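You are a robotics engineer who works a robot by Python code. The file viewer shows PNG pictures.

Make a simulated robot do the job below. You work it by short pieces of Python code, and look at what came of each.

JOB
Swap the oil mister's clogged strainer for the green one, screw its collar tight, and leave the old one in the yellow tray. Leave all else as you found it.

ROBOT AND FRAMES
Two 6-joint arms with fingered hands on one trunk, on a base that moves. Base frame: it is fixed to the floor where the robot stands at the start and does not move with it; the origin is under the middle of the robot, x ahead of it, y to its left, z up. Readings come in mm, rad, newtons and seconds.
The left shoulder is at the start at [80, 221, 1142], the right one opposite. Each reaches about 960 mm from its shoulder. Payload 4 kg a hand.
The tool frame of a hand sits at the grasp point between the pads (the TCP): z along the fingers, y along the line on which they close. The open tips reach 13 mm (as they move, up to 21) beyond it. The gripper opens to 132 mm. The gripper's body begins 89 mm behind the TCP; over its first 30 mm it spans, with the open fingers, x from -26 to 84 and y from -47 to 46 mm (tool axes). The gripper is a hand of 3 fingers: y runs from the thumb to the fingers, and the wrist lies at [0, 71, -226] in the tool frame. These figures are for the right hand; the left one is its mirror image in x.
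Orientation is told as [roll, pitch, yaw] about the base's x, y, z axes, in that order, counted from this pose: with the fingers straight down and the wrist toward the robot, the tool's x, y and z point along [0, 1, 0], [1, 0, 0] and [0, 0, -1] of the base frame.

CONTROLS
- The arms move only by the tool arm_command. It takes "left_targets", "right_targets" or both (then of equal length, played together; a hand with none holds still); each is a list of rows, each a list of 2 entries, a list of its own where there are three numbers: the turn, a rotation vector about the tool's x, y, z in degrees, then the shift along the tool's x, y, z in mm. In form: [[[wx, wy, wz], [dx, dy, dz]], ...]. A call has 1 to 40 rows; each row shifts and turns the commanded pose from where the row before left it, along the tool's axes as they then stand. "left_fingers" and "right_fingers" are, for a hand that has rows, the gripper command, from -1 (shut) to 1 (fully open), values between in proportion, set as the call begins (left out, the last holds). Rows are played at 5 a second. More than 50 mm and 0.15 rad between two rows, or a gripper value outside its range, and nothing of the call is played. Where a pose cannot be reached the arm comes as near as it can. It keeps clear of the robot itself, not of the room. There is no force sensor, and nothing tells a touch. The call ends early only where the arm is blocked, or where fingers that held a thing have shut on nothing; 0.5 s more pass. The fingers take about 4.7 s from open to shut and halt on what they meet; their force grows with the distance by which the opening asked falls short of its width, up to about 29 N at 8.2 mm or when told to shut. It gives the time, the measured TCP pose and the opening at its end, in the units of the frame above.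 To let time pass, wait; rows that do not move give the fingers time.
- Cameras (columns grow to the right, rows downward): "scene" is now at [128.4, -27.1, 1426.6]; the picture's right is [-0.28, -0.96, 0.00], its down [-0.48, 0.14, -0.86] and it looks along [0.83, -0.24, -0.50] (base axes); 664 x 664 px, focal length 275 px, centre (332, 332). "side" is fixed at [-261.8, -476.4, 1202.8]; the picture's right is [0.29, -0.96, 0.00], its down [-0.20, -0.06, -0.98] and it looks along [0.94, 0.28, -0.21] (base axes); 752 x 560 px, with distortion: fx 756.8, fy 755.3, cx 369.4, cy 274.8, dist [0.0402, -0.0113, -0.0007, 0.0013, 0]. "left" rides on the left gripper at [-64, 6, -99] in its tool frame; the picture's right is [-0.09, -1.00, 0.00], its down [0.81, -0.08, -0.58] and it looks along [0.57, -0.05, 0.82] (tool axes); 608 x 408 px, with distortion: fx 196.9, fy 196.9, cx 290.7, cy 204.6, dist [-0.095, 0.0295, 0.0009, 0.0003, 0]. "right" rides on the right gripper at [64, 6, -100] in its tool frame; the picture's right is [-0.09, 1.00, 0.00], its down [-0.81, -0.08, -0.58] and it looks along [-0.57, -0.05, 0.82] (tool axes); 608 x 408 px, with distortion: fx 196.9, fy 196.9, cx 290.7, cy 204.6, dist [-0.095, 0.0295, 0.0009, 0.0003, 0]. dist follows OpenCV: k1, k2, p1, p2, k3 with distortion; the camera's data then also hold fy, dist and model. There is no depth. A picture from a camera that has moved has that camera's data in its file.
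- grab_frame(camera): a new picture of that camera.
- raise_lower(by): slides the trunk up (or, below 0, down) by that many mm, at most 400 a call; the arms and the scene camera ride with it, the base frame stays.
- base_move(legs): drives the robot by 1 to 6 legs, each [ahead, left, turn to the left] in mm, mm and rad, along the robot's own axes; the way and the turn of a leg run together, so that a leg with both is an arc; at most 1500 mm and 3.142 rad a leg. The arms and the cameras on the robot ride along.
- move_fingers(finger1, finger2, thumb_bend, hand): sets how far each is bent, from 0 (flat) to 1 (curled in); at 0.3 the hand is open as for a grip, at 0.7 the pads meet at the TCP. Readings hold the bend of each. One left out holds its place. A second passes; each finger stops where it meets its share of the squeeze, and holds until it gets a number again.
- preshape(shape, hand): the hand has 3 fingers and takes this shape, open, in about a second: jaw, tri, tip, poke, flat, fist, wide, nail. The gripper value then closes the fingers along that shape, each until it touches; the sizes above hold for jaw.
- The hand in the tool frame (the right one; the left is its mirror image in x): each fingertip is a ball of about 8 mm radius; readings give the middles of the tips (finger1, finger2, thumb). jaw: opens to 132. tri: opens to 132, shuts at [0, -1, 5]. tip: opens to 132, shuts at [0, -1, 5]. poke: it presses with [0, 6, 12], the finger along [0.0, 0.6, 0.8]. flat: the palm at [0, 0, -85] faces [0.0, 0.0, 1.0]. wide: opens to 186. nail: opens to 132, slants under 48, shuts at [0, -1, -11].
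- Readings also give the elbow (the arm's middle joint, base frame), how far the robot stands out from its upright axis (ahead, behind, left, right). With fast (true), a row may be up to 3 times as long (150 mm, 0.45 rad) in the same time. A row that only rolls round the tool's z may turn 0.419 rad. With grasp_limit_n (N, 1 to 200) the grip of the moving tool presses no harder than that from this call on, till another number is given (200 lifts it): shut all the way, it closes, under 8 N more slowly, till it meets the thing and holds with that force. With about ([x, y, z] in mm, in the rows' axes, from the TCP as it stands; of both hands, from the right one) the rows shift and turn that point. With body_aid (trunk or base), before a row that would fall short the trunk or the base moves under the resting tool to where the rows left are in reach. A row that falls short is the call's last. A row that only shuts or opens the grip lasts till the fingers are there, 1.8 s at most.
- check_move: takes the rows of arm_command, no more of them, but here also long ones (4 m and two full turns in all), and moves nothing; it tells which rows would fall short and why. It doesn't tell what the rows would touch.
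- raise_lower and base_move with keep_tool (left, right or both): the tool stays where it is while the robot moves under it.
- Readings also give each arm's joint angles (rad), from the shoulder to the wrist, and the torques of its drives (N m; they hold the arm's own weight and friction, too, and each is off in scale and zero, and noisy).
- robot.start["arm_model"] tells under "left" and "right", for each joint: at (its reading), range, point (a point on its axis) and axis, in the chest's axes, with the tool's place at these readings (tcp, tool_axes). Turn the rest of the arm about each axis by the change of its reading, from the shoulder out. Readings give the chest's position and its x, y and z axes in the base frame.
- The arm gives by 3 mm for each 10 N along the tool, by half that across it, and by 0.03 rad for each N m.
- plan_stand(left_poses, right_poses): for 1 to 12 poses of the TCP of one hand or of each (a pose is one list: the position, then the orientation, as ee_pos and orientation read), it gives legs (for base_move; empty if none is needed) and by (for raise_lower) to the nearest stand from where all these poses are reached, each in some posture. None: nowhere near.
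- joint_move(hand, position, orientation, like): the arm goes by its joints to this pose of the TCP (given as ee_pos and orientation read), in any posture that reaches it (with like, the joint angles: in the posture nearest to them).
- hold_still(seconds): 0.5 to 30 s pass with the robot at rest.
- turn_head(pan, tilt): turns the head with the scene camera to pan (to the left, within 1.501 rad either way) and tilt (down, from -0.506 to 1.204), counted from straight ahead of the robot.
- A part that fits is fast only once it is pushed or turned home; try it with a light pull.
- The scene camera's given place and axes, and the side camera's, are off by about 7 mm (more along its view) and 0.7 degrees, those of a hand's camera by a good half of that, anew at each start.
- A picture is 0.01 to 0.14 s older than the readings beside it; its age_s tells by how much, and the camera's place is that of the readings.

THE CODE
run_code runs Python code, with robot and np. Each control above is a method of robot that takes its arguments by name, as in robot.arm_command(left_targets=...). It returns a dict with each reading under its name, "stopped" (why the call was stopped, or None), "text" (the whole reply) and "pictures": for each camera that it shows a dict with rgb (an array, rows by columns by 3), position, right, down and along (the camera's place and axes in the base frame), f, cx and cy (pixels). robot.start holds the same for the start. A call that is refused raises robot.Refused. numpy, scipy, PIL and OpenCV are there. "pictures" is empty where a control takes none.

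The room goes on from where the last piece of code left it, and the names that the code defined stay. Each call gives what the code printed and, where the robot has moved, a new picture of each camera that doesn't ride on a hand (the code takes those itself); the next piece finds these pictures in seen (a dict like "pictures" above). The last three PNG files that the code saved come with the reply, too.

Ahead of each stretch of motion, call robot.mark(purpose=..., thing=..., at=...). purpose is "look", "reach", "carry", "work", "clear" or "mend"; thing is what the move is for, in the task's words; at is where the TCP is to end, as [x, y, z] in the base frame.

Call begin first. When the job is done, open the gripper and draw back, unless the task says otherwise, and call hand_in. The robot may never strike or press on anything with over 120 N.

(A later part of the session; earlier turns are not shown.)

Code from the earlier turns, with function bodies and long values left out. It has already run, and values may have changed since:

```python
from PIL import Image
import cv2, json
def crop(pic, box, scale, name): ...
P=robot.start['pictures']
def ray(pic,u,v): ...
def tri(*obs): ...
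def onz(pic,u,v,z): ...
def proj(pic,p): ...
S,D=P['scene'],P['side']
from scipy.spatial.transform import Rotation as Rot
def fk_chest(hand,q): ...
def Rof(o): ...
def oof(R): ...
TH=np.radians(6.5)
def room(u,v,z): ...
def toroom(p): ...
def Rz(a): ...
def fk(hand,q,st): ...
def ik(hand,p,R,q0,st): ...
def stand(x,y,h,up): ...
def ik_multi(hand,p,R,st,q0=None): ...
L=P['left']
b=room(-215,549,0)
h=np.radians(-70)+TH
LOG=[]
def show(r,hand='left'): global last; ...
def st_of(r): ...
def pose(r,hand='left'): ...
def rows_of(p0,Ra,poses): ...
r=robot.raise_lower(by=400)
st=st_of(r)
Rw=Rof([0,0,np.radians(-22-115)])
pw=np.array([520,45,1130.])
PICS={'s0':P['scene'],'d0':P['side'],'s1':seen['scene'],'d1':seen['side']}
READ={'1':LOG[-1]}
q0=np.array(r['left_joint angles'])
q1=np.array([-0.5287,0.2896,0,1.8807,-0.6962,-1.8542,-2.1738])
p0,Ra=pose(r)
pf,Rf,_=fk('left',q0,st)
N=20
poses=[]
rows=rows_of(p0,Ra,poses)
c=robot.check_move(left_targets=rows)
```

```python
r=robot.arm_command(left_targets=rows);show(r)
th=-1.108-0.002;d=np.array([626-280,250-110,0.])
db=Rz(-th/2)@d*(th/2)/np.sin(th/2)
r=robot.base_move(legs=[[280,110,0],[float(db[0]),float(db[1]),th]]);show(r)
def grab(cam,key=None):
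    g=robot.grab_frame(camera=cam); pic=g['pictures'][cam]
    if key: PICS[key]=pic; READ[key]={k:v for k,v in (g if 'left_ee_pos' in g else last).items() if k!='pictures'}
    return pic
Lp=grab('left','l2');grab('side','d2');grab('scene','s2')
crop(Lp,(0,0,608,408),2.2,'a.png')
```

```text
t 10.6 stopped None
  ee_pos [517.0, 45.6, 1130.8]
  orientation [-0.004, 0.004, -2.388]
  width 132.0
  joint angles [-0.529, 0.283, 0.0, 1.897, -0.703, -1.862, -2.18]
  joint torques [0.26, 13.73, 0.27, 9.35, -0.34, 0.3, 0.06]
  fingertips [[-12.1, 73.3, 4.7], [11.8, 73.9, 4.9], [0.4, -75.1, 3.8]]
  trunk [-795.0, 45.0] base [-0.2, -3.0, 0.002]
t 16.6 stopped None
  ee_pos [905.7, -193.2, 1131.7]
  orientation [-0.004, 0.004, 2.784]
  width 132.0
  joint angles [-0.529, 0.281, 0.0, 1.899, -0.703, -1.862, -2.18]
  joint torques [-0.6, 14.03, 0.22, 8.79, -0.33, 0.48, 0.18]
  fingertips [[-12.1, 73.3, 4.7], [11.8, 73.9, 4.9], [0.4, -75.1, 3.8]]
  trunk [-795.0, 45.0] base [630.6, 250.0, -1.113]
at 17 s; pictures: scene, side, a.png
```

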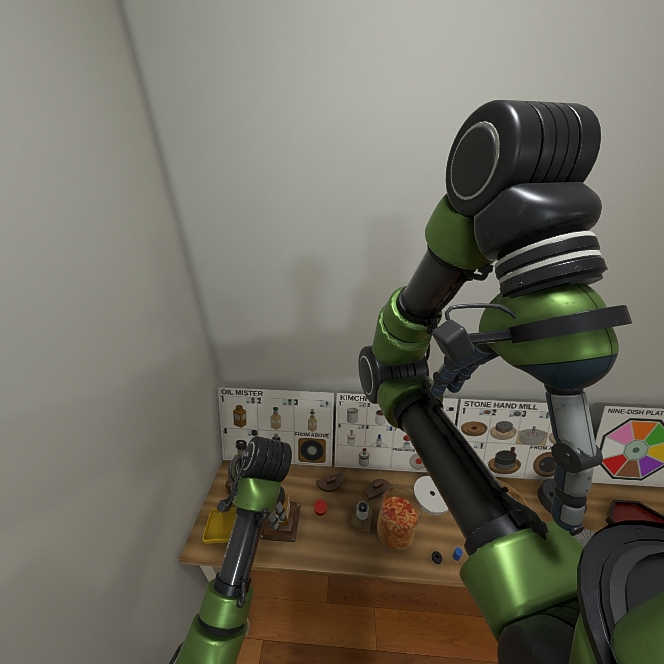

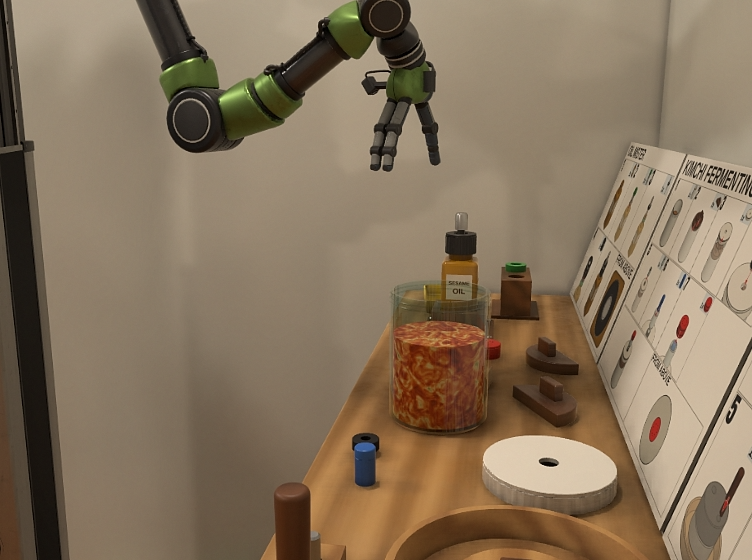

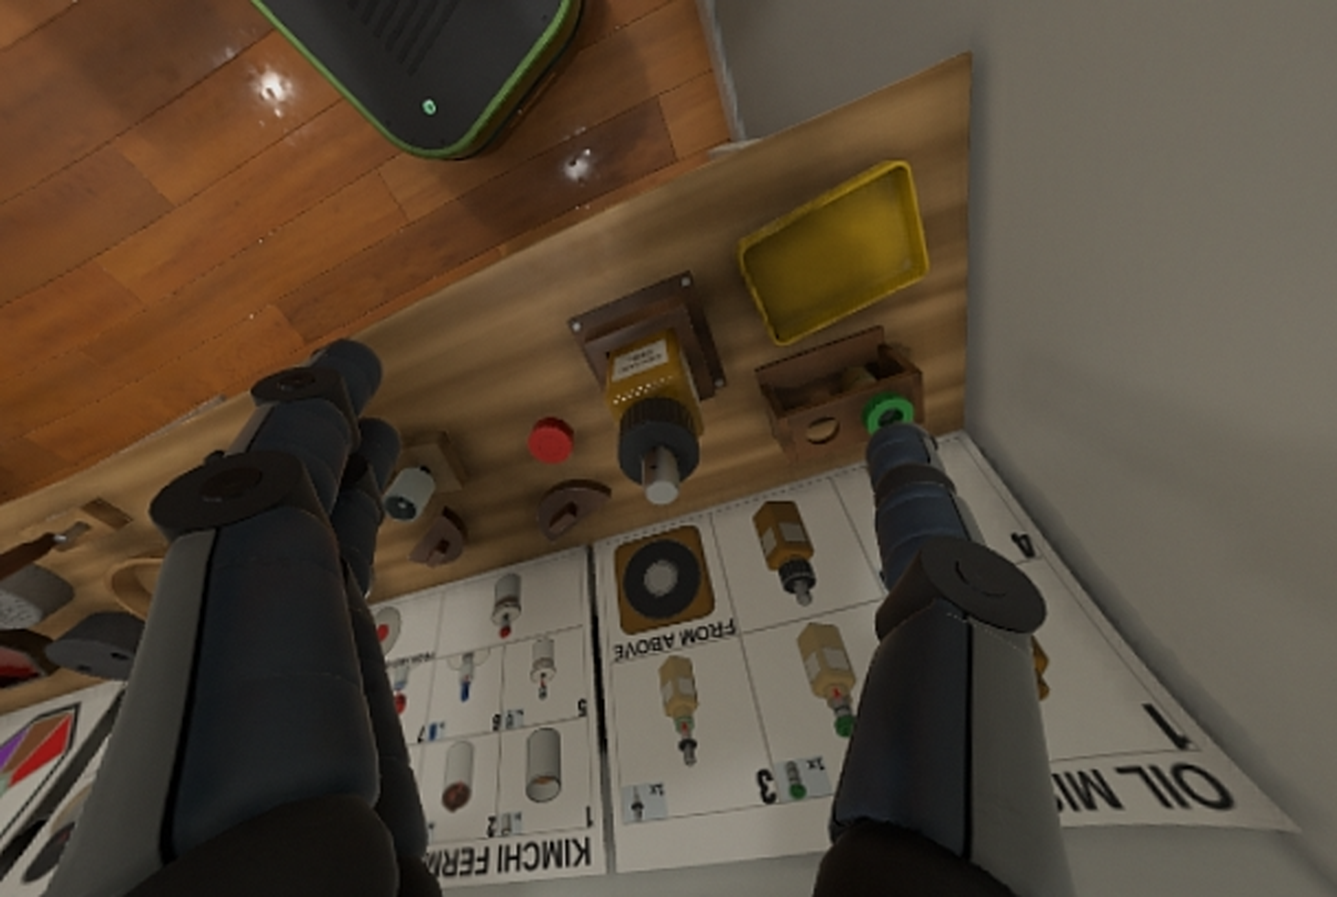

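```python
def grabn(cam,key,n=3):
    pic=grab(cam,key);acc=pic['rgb'].astype(float)
    for i in range(n-1): acc+=robot.grab_frame(camera=cam)['pictures'][cam]['rgb']
    pic['rgb']=np.clip(acc/n+0.5,0,255).astype(np.uint8);return pic
def zoom(pic,box,scale,name,gamma=1.0,grid=10,pts=()):
    a=pic['rgb'][box[1]:box[3],box[0]:box[2]].astype(np.float32)/255
    a=cv2.resize(a,None,fx=scale,fy=scale,interpolation=cv2.INTER_CUBIC)
    a=np.ascontiguousarray((np.clip(a,0,1)**gamma*255).astype(np.uint8))
    if grid:
        for x in range(-(-box[0]//grid)*grid,box[2],grid):
            X=int((x-box[0]+0.5)*scale);cv2.line(a,(X,0),(X,8),(0,255,255),1);cv2.putText(a,str(x),(X-12,22),0,0.4,(0,255,255),1)
        for y in range(-(-box[1]//grid)*grid,box[3],grid):
            Y=int((y-box[1]+0.5)*scale);cv2.line(a,(0,Y),(8,Y),(0,255,255),1);cv2.putText(a,str(y),(10,Y+4),0,0.4,(0,255,255),1)
    for p in pts:
        uv=np.atleast_2d(proj(pic,p))
        for u,v in uv: cv2.circle(a,(int((u-box[0]+0.5)*scale),int((v-box[1]+0.5)*scale)),1,(255,0,255),-1)
    if name: Image.fromarray(a).save(name)
    return a
Lp=grabn('left','l2');Dp=grabn('side','d2')
print({k:v for k,v in Lp.items() if k!='rgb'})
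zoom(Lp,(240,60,450,240),6,'a.png',0.7)
a=zoom(Lp,(265,190,600,400),4,None,0.8,0);Image.fromarray(a[::-1,::-1]).save('b.png')
zoom(Dp,(355,130,555,330),6,'c.png',0.8)
```

```text
{'position': array([ 922.9, -129.9, 1231.1]), 'right': array([ 0.9651, -0.2619,  0.0028]), 'down': array([-0.2163, -0.7908,  0.5726]), 'along': array([-0.1477, -0.5532, -0.8198]), 'f': 196.9, 'cx': 290.7, 'cy': 204.6, 'fy': 196.9, 'dist': array([-0.095 ,  0.0295,  0.0009,  0.0003,  0.    ]), 'model': 'radial', 'age_s': 0.054}
at 17 s; pictures: a.png, b.png, c.png
```

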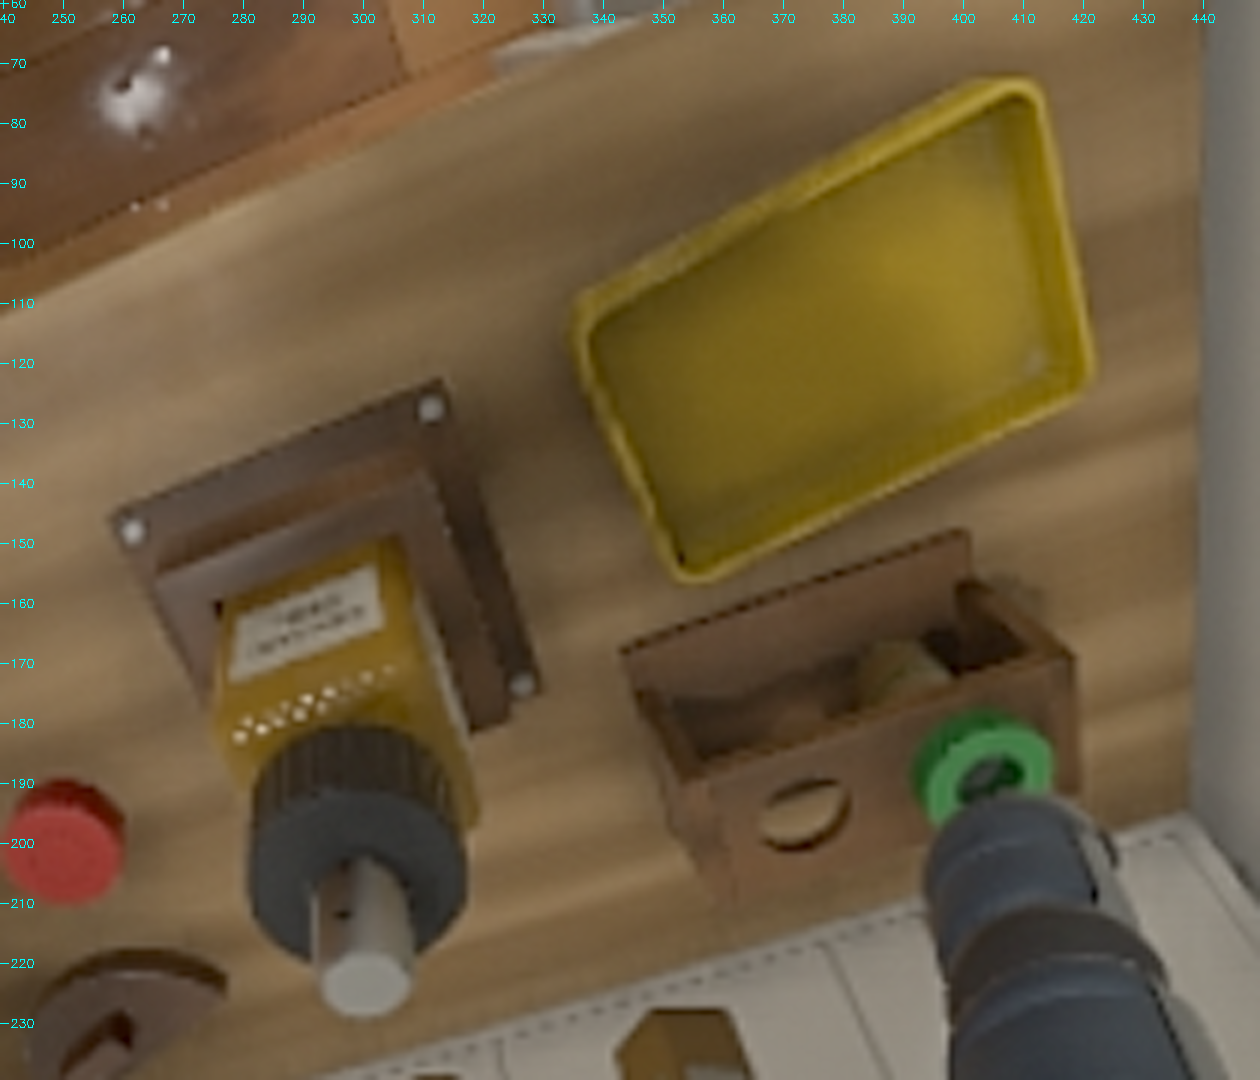

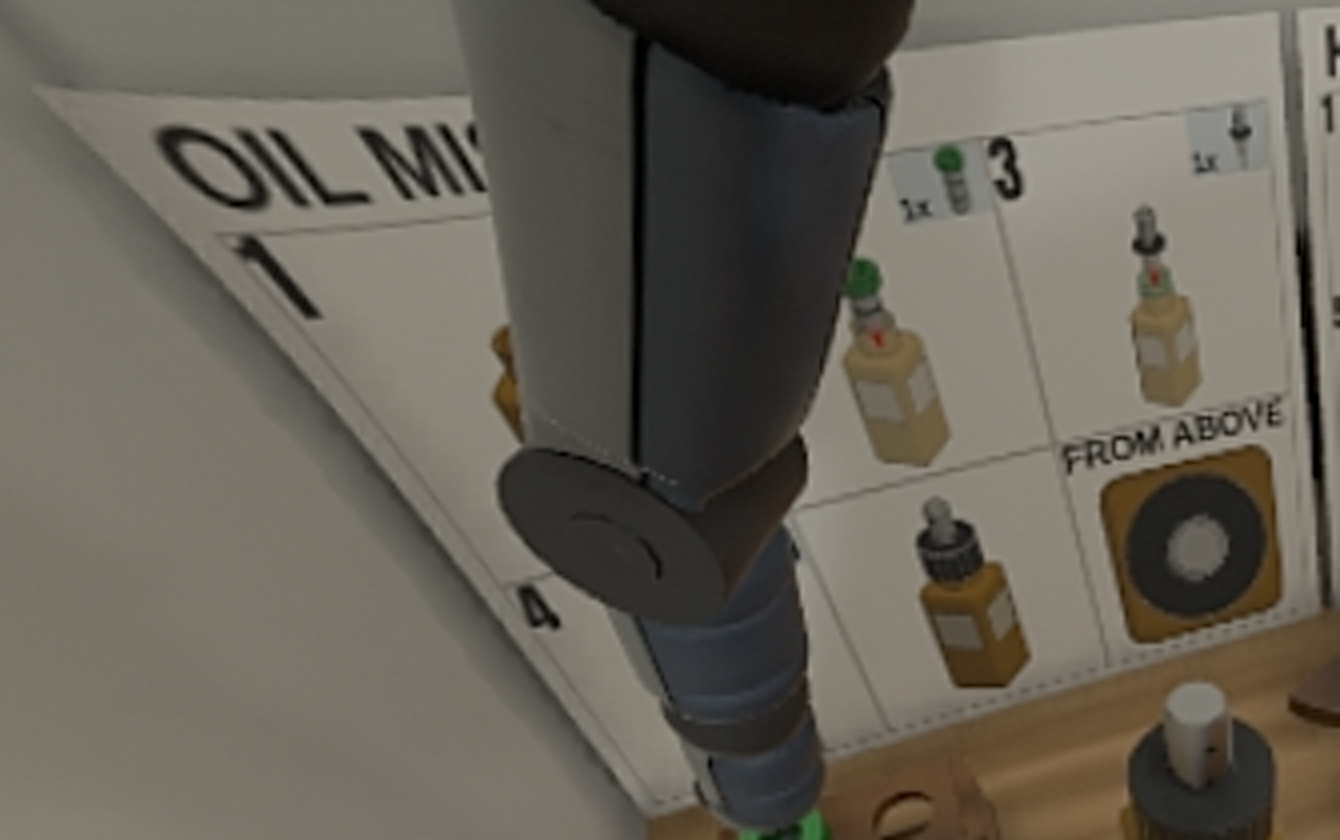

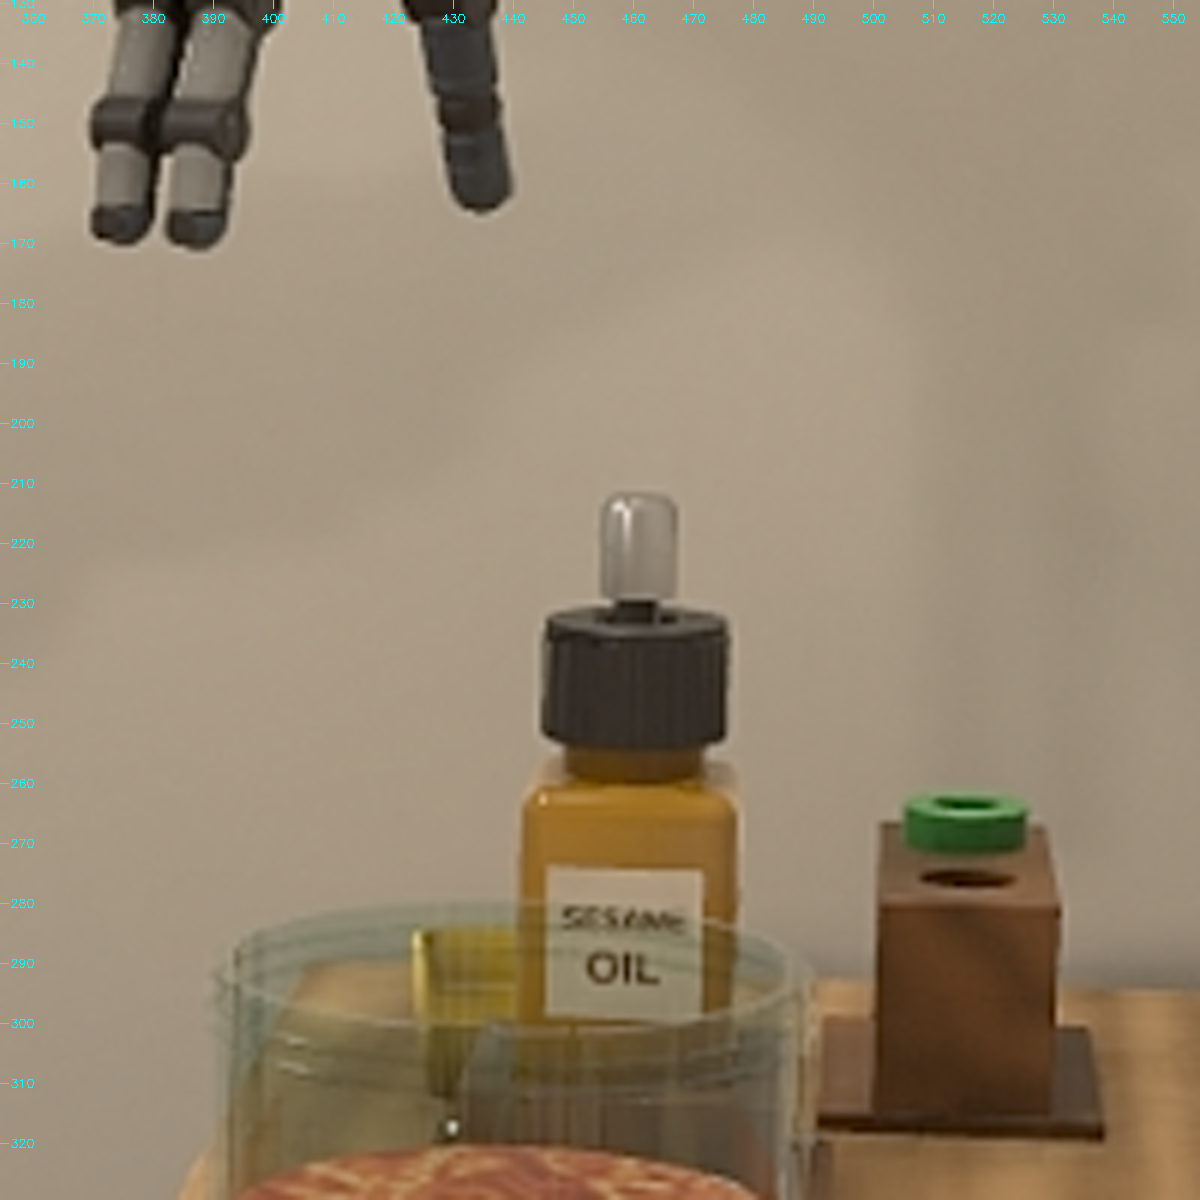

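```python
def tips(rd,hand='left'):
    p,R=pose(rd,hand);return p+np.array(rd[hand+'_fingertips'])@R.T
READ['d0']=robot.start;READ['d1']=READ['1'];READ['s0']=robot.start;READ['s1']=READ['1']
print(proj(Dp,tips(READ['d2'])).round(1), proj(PICS['d1'],tips(READ['d1'])).round(1), proj(PICS['d0'],tips(READ['d0'])).round(1))
print(proj(Lp,tips(READ['l2'])).round(1))
def sph(pic,c,rad,n=40):
    d=c-pic['position'];Dn=np.linalg.norm(d);d/=Dn;a=np.cross(d,[0,0,1.]);a/=np.linalg.norm(a);b=np.cross(d,a)
    t=np.linspace(0,2*np.pi,n,endpoint=False)[:,None];rr=rad*Dn/np.sqrt(Dn*Dn-rad*rad)
    return c+rr*(a*np.cos(t)+b*np.sin(t))
a1=zoom(Lp,(120,140,200,230),7,None,0.6,pts=[sph(Lp,c,8) for c in tips(READ['l2'])])
a2=zoom(Lp,(370,170,450,260),7,None,0.6,pts=[sph(Lp,c,8) for c in tips(READ['l2'])])
Image.fromarray(np.hstack([a1,a2])).save('a.png')
a1=zoom(PICS['d1'],(70,180,170,280),6,None,0.6,pts=[sph(Dp,c,8) for c in tips(READ['d1'])])
a2=zoom(PICS['d0'],(70,440,170,540),6,None,0.6,pts=[sph(Dp,c,8) for c in tips(READ['d0'])])
Image.fromarray(np.hstack([a1,a2])).save('b.png')
zoom(PICS['s2'],(175,380,345,570),6,'c.png',0.8)
for n,a,b in [('top',(300.5,223.3),(461,212.5)),('A',(261.5,148),(429.8,317.3)),('hole',(373.7,195.2),(515.8,275.8)),('green',(404.3,189.5),(515.5,263.6))]:
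    print(n,tri((Lp,*a),(Dp,*b)))
```

```text
[[379.  165.7]
 [391.7 166.6]
 [439.  160.3]] [[152.5 205.5]
 [139.6 204.9]
 [ 97.7 263.2]] [[164.9 438.2]
 [152.8 436.4]
 [114.5 513. ]]
[[168.8 168.7]
 [177.1 201.6]
 [403.4 205.8]]
top (array([ 895. , -274.6, 1055.1]), [2.3, 2.3])
A (array([ 845.6, -232.1,  894.2]), [5.1, 5.1])
hole (array([1019.5, -348.6,  933.4]), [1.4, 1.4])
green (array([1069.1, -342.2,  945. ]), [1.4, 1.4])
at 17 s; pictures: a.png, b.png, c.png
```

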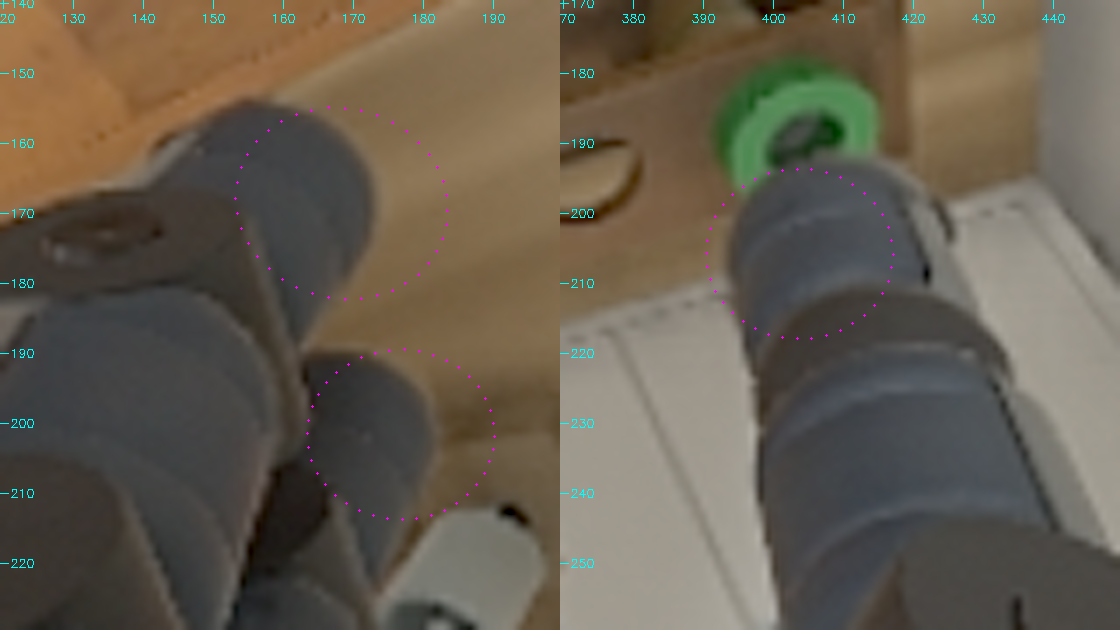

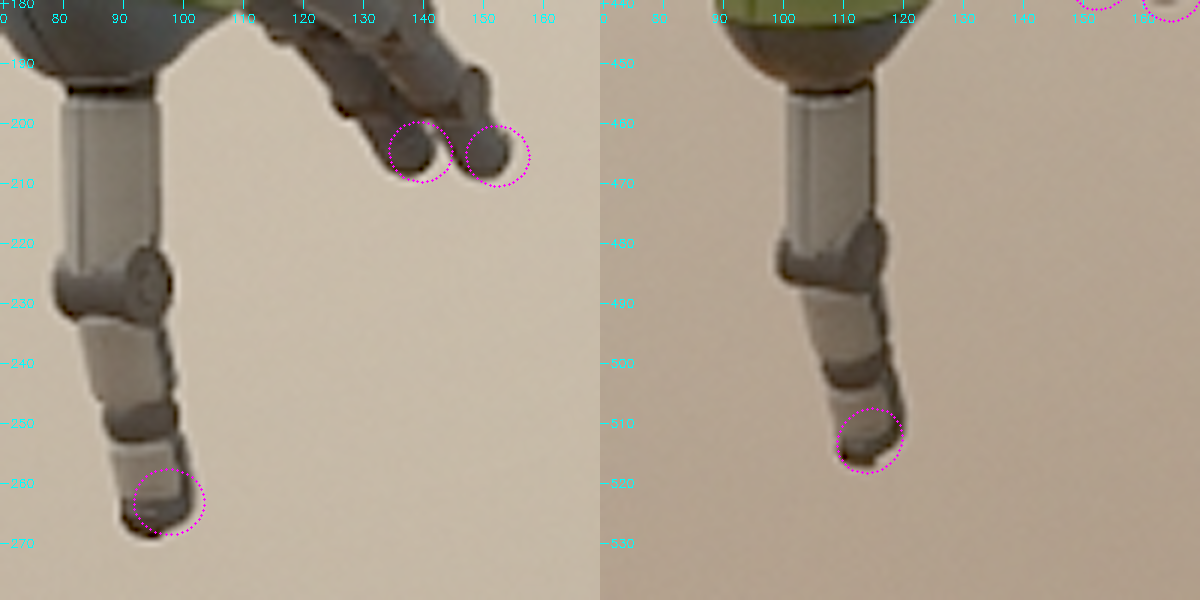

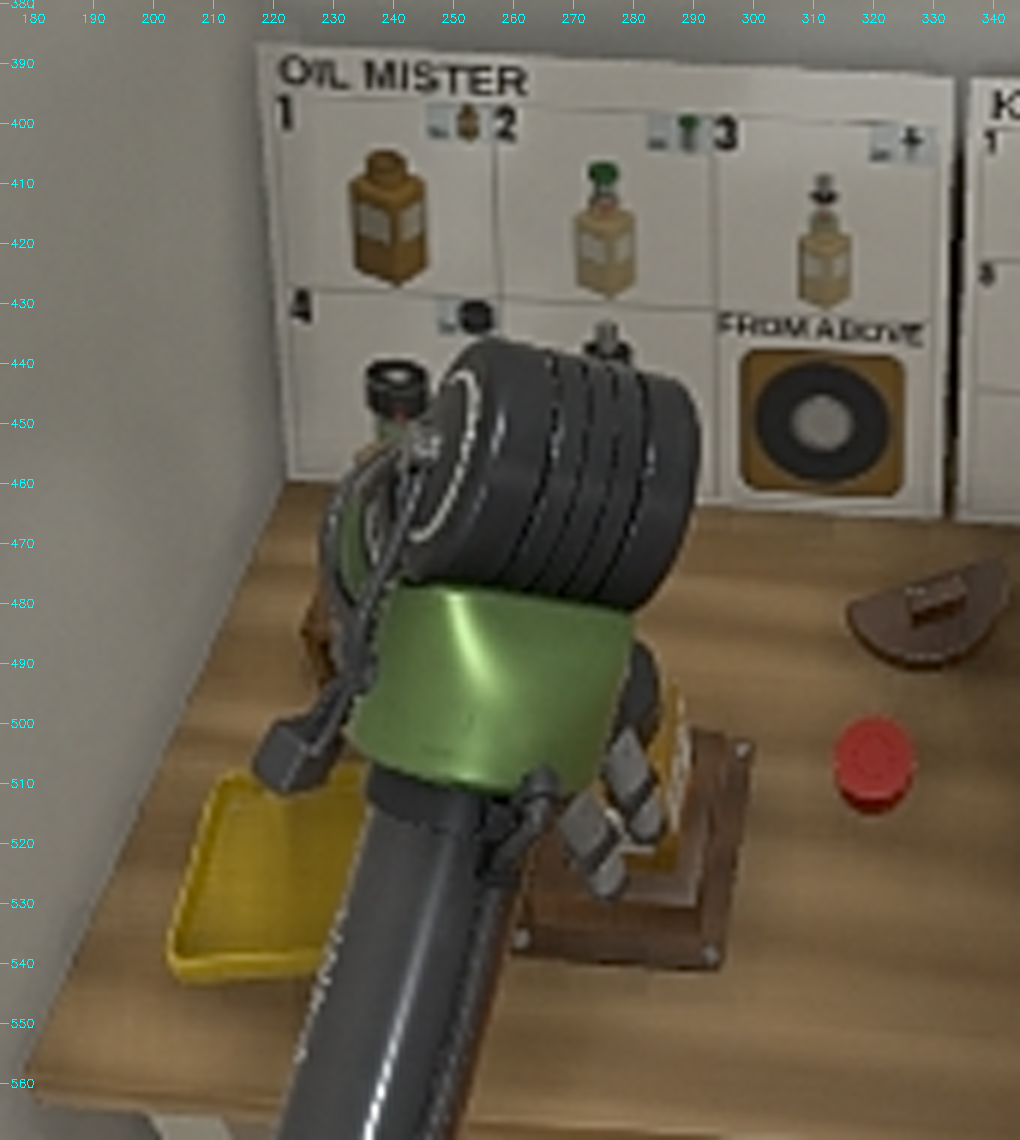

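```python
st=st_of(last)
for yaw in range(95,235,10):
    o=ik_multi('left',np.array([897,-281,1012.]),Rof([0,0,np.radians(yaw)]),st)
    print(yaw,[(q.round(2).tolist(),round(m,2)) for q,m in o if q[5]<0])
c=robot.check_move(left_targets=[[[0,0,0],[0,0,0]]]);print(c['text']);print(tips(last).round(1))
```

```text
95 []
105 [([-0.44, 0.3, 0.0, 1.5, -0.17, -1.12, -2.88], np.float64(0.12))]
115 [([-0.46, 0.31, 0.0, 1.49, -0.3, -1.17, -2.67], np.float64(0.33))]
125 [([-0.48, 0.33, 0.0, 1.46, -0.42, -1.23, -2.48], np.float64(0.52))]
135 [([-0.5, 0.35, 0.0, 1.43, -0.51, -1.3, -2.3], np.float64(0.71))]
145 [([-0.52, 0.38, 0.0, 1.38, -0.59, -1.39, -2.13], np.float64(0.62))]
155 [([-0.53, 0.41, 0.0, 1.34, -0.65, -1.48, -1.97], np.float64(0.53))]
165 [([-0.53, 0.45, 0.0, 1.28, -0.68, -1.57, -1.81], np.float64(0.43))]
175 [([-0.54, 0.48, 0.0, 1.22, -0.7, -1.67, -1.67], np.float64(0.34))]
185 [([-0.53, 0.52, 0.0, 1.16, -0.7, -1.76, -1.52], np.float64(0.25))]
195 [([-0.53, 0.56, 0.0, 1.09, -0.68, -1.85, -1.37], np.float64(0.16))]
205 [([-0.52, 0.6, 0.0, 1.02, -0.65, -1.93, -1.21], np.float64(0.08))]
215 [([-0.51, 0.64, 0.0, 0.96, -0.59, -2.0, -1.05], np.float64(0.01))]
225 []
every row is in reach
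left fingertips at the last pose, as now bent (base frame): [[841.0, -157.0, 1125.0], [832.0, -179.0, 1125.0], [976.0, -220.0, 1127.0]]
[[ 841.3 -156.2 1126.8]
 [ 832.4 -178.4 1126.5]
 [ 975.9 -219.9 1128.2]]
at 17 s; pictures: scene, side
```

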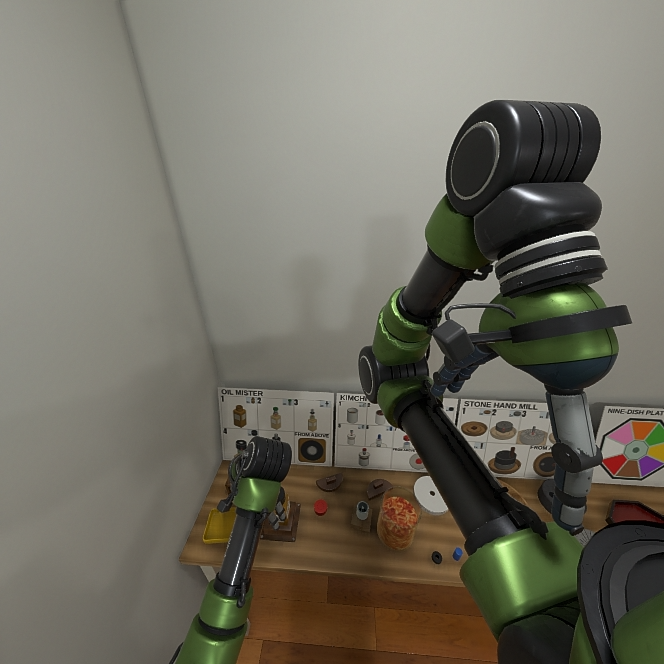

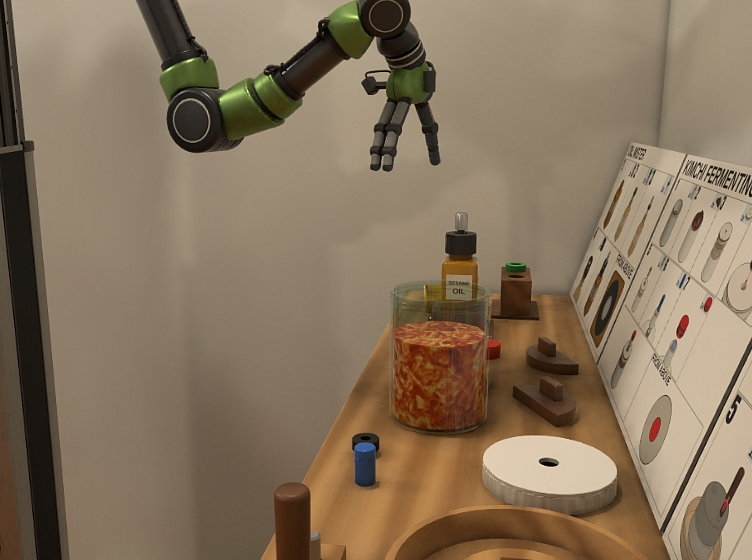

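```python
from scipy.interpolate import PchipInterpolator
def Ryaw(y): return Rof([0,0,np.radians(y)])
def cmd_pose(hand='left'):
    # commanded pose, from where check_move says the fingertips would end
    ft=np.array(last[hand+'_fingertips']);A=[];B=[]
    for d in ([0,0,0],[300.3,0,0],[-300.6,0.3,0.3],[0.5,300.2,0.6],[0.2,-300.7,0.1],[0.7,0.5,-300.4],[0.1,0.8,300.8]):
        c=robot.check_move(**{hand+'_targets':[[[0,0,0],d]]})
        k=[k for k in c if 'fingertips' in k]
        if k: A.append(ft+d);B.append(np.array(c[k[0]]))
    A=np.vstack(A);B=np.vstack(B)
    R=Rot.align_vectors(B-B.mean(0),A-A.mean(0))[0].as_matrix();p=B.mean(0)-R@A.mean(0)
    return p,R,len(A),np.abs(A@R.T+p-B).max()
p,R,n,e=cmd_pose();print(p,oof(R),n,e)
CP,CR=(p,R) if n>9 else pose(last)
def path(wps,step=22,astep=7.5,nmin=2,ease=True):
    # wps: list of (pos,yaw_deg or R); smooth path from the commanded pose
    Ps=[CP]+[np.array(w[0],float) for w in wps]
    Rs=[CR]+[Ryaw(w[1]) if np.isscalar(w[1]) else w[1] for w in wps]
    rv=np.array([Rot.from_matrix(R@CR.T).as_rotvec() for R in Rs])
    seg=[max(np.linalg.norm(Ps[i+1]-Ps[i])/step,np.degrees(np.linalg.norm(rv[i+1]-rv[i]))/astep,1e-3) for i in range(len(wps))]
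    s=np.r_[0,np.cumsum(seg)];f=PchipInterpolator(s,np.hstack([Ps,rv]))
    n=max(nmin,int(np.ceil(s[-1]))+(1 if ease else 0))
    while True:
        w=np.ones(n)
        if ease and n>3: w[0]=w[-1]=0.5
        X=f(np.cumsum(w)/w.sum()*s[-1])
        poses=[(x[:3],Rot.from_rotvec(x[3:]).as_matrix()@CR) for x in X]
        rows=rows_of(CP,CR,poses)
        if max(np.linalg.norm(x[0]) for x in rows)<8.5 and max(np.linalg.norm(x[1]) for x in rows)<49: return rows,poses
        n+=1
def go(wps,fingers=None,limit=None,quiet=False,**kw):
    global CP,CR
    rows,poses=path(wps,**kw)
    c=robot.check_move(left_targets=rows)
    if 'every row is in reach' not in c['text']: raise RuntimeError(c['text'])
    a={}
    if fingers is not None: a['left_fingers']=float(fingers)
    if limit is not None: a['grasp_limit_n']=limit
    r=robot.arm_command(left_targets=rows,**a);CP,CR=poses[-1]
    rep(r,len(rows));return r
def rep(r,n=0):
    global last
    last=r;LOG.append({k:v for k,v in r.items() if k!='pictures'})
    p,R=pose(r)
    print('t',r['time_s'],'rows',n,'stop',r['stopped'],'pos',p,'err',(p-CP).round(1),'rot err deg',np.degrees(Rot.from_matrix(R@CR.T).as_rotvec()).round(2),'yaw',round(np.degrees(r['left_orientation'][2])%360,1),'w',r['left_width'])
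    print('   tips',r['left_fingertips'],'tq',r['left_joint torques'],'trunk',r['trunk travel left (down, up)'][1])
def gv(w): return 2*w/132-1
robot.mark(purpose='reach',thing="oil mister's collar",at=[897,-281,1018])
r=go([([897,-281,1080],108)],fingers=gv(80))
Lp=grabn('left','l3');Dp=grabn('side','d3');grab('scene','s3')
zoom(Lp,(0,0,608,408),2.2,'a.png',0.7,50)
zoom(Dp,(390,150,555,300),7,'b.png',0.8,pts=[sph(Dp,c,8) for c in tips(READ['d3'])])
```

```text
[ 905.70963243 -193.76992841 1130.45615768] [-2.28187200e-03  3.09099406e-03  2.78340533e+00] 21 0.865925034618158
t 18.6 rows 8 stop None pos [ 900.1 -279.2 1080.4] err [3.1 1.8 0.4] rot err deg [ 0.22 -0.11  0.12] yaw 108.1 w 81.0
   tips [[-12.4, 47.7, 6.1], [12.3, 49.0, 6.4], [0.2, -48.6, 3.5]] tq [-0.47, 15.98, 0.42, 9.2, -0.14, 0.71, 0.08] trunk 45.0
at 19 s; pictures: scene, side, a.png, b.png
```

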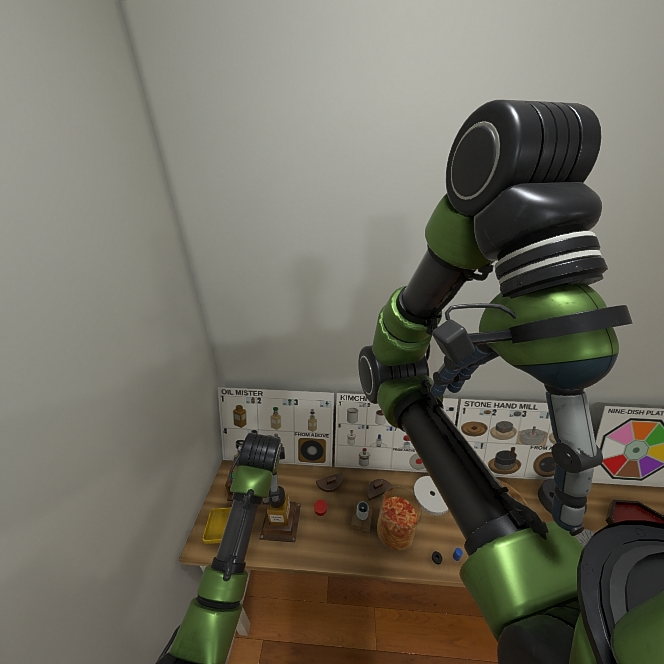

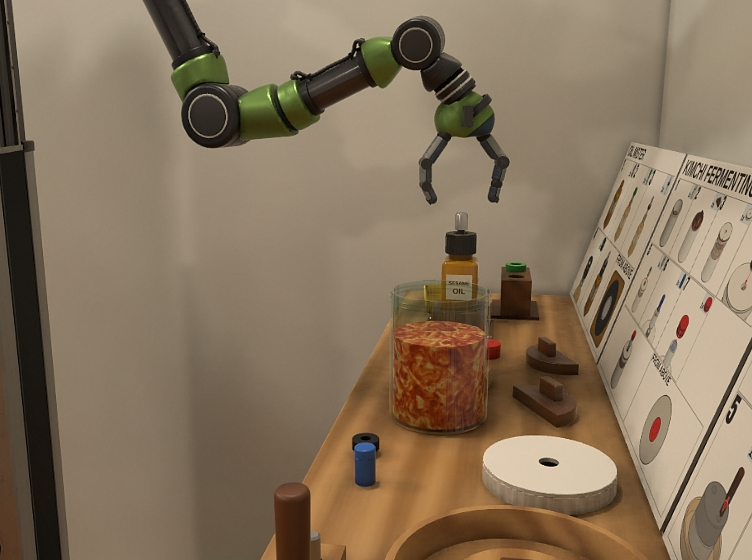

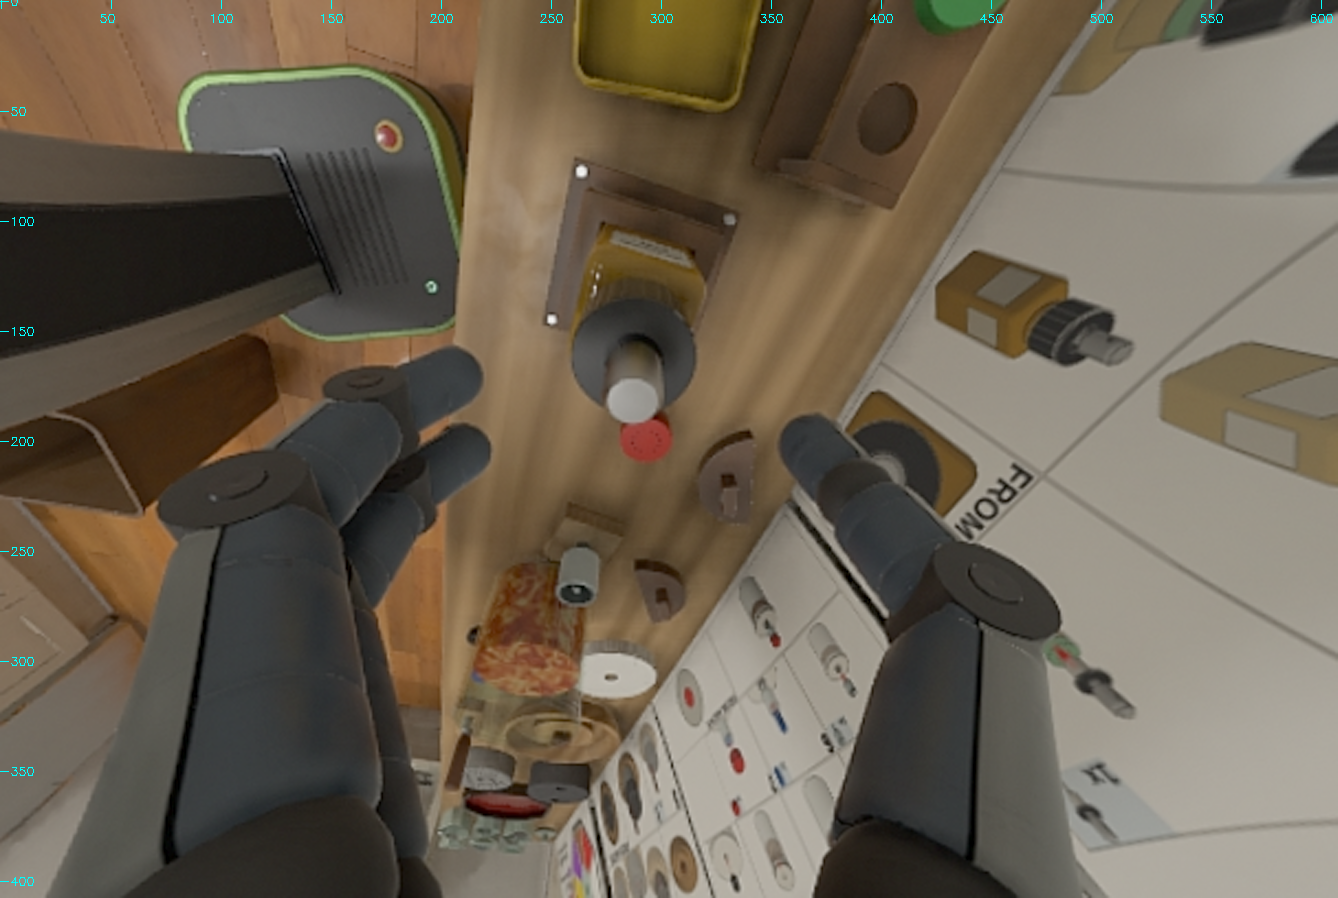

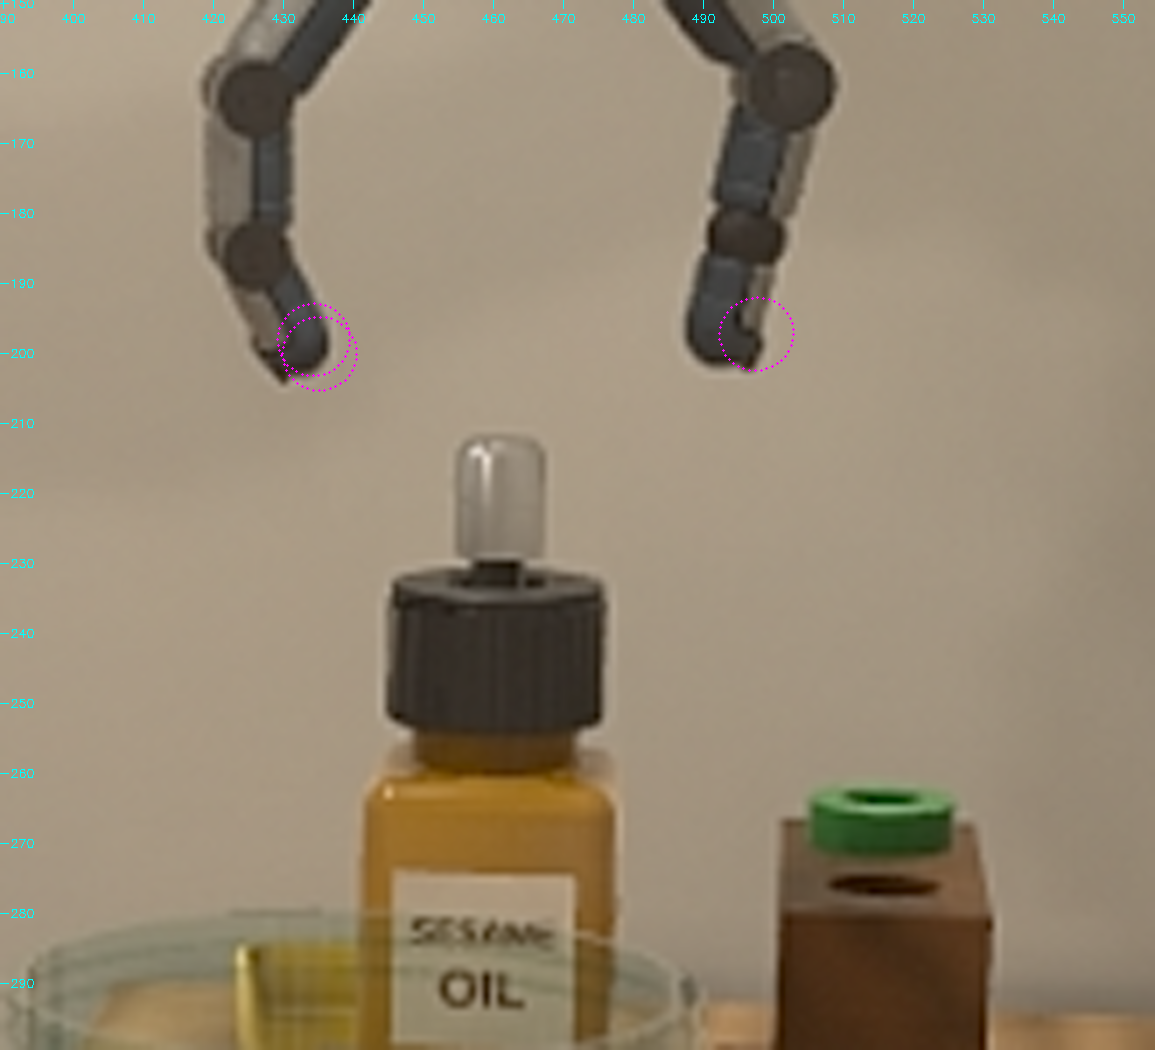

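```python
print(READ['l3'].get('time_s'),READ['l3']['left_ee_pos'],READ['l3']['left_orientation'],READ['s3']['left_ee_pos'],READ['s3']['left_fingertips'])
print(robot.grab_frame(camera='left')['text'])
p,R,n,e=cmd_pose();print(p,np.degrees(oof(R)),n,e)
def camT(key):
    p,R=pose(READ[key]);c=PICS[key]
    return R.T@(c['position']-p),R.T@np.array([c['right'],c['down'],c['along']]).T
print(camT('l2'),camT('l3'))
zoom(Lp,(230,55,350,215),8,'a.png',0.7)
zoom(Lp,(250,0,480,110),6,'b.png',0.7)
a1=zoom(Lp,(170,140,250,230),7,None,0.6,pts=[sph(Lp,c,8) for c in tips(READ['l3'])])
a2=zoom(Lp,(330,160,410,250),7,None,0.6,pts=[sph(Lp,c,8) for c in tips(READ['l3'])])
Image.fromarray(np.hstack([a1,a2])).save('c.png')
```

```text
18.6 [900.1, -279.2, 1080.4] [-0.003, -0.003, 1.887] [900.1, -279.2, 1080.4] [[-12.4, 47.7, 6.1], [12.3, 49.0, 6.4], [0.2, -48.6, 3.5]]
taken
[ 897.39116079 -281.57905541 1080.18019958] [ 1.00930986e-03 -7.00434732e-02  1.08002364e+02] 21 1.0256534062410196
(array([-65.71329569,   5.64666543, -99.1613228 ]), array([[-0.09246624,  0.81418934,  0.57317923],
       [-0.99572338, -0.07646844, -0.05199472],
       [ 0.00155277, -0.57556006,  0.81772837]])) (array([-64.10865732,   6.56388611, -98.58887085]), array([[-0.09233733,  0.81465439,  0.57249014],
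       [-0.99577488, -0.07418425, -0.05511181],
       [-0.00251033, -0.57517168,  0.81802457]]))
at 19 s; pictures: scene, side, a.png, b.png, c.png
```

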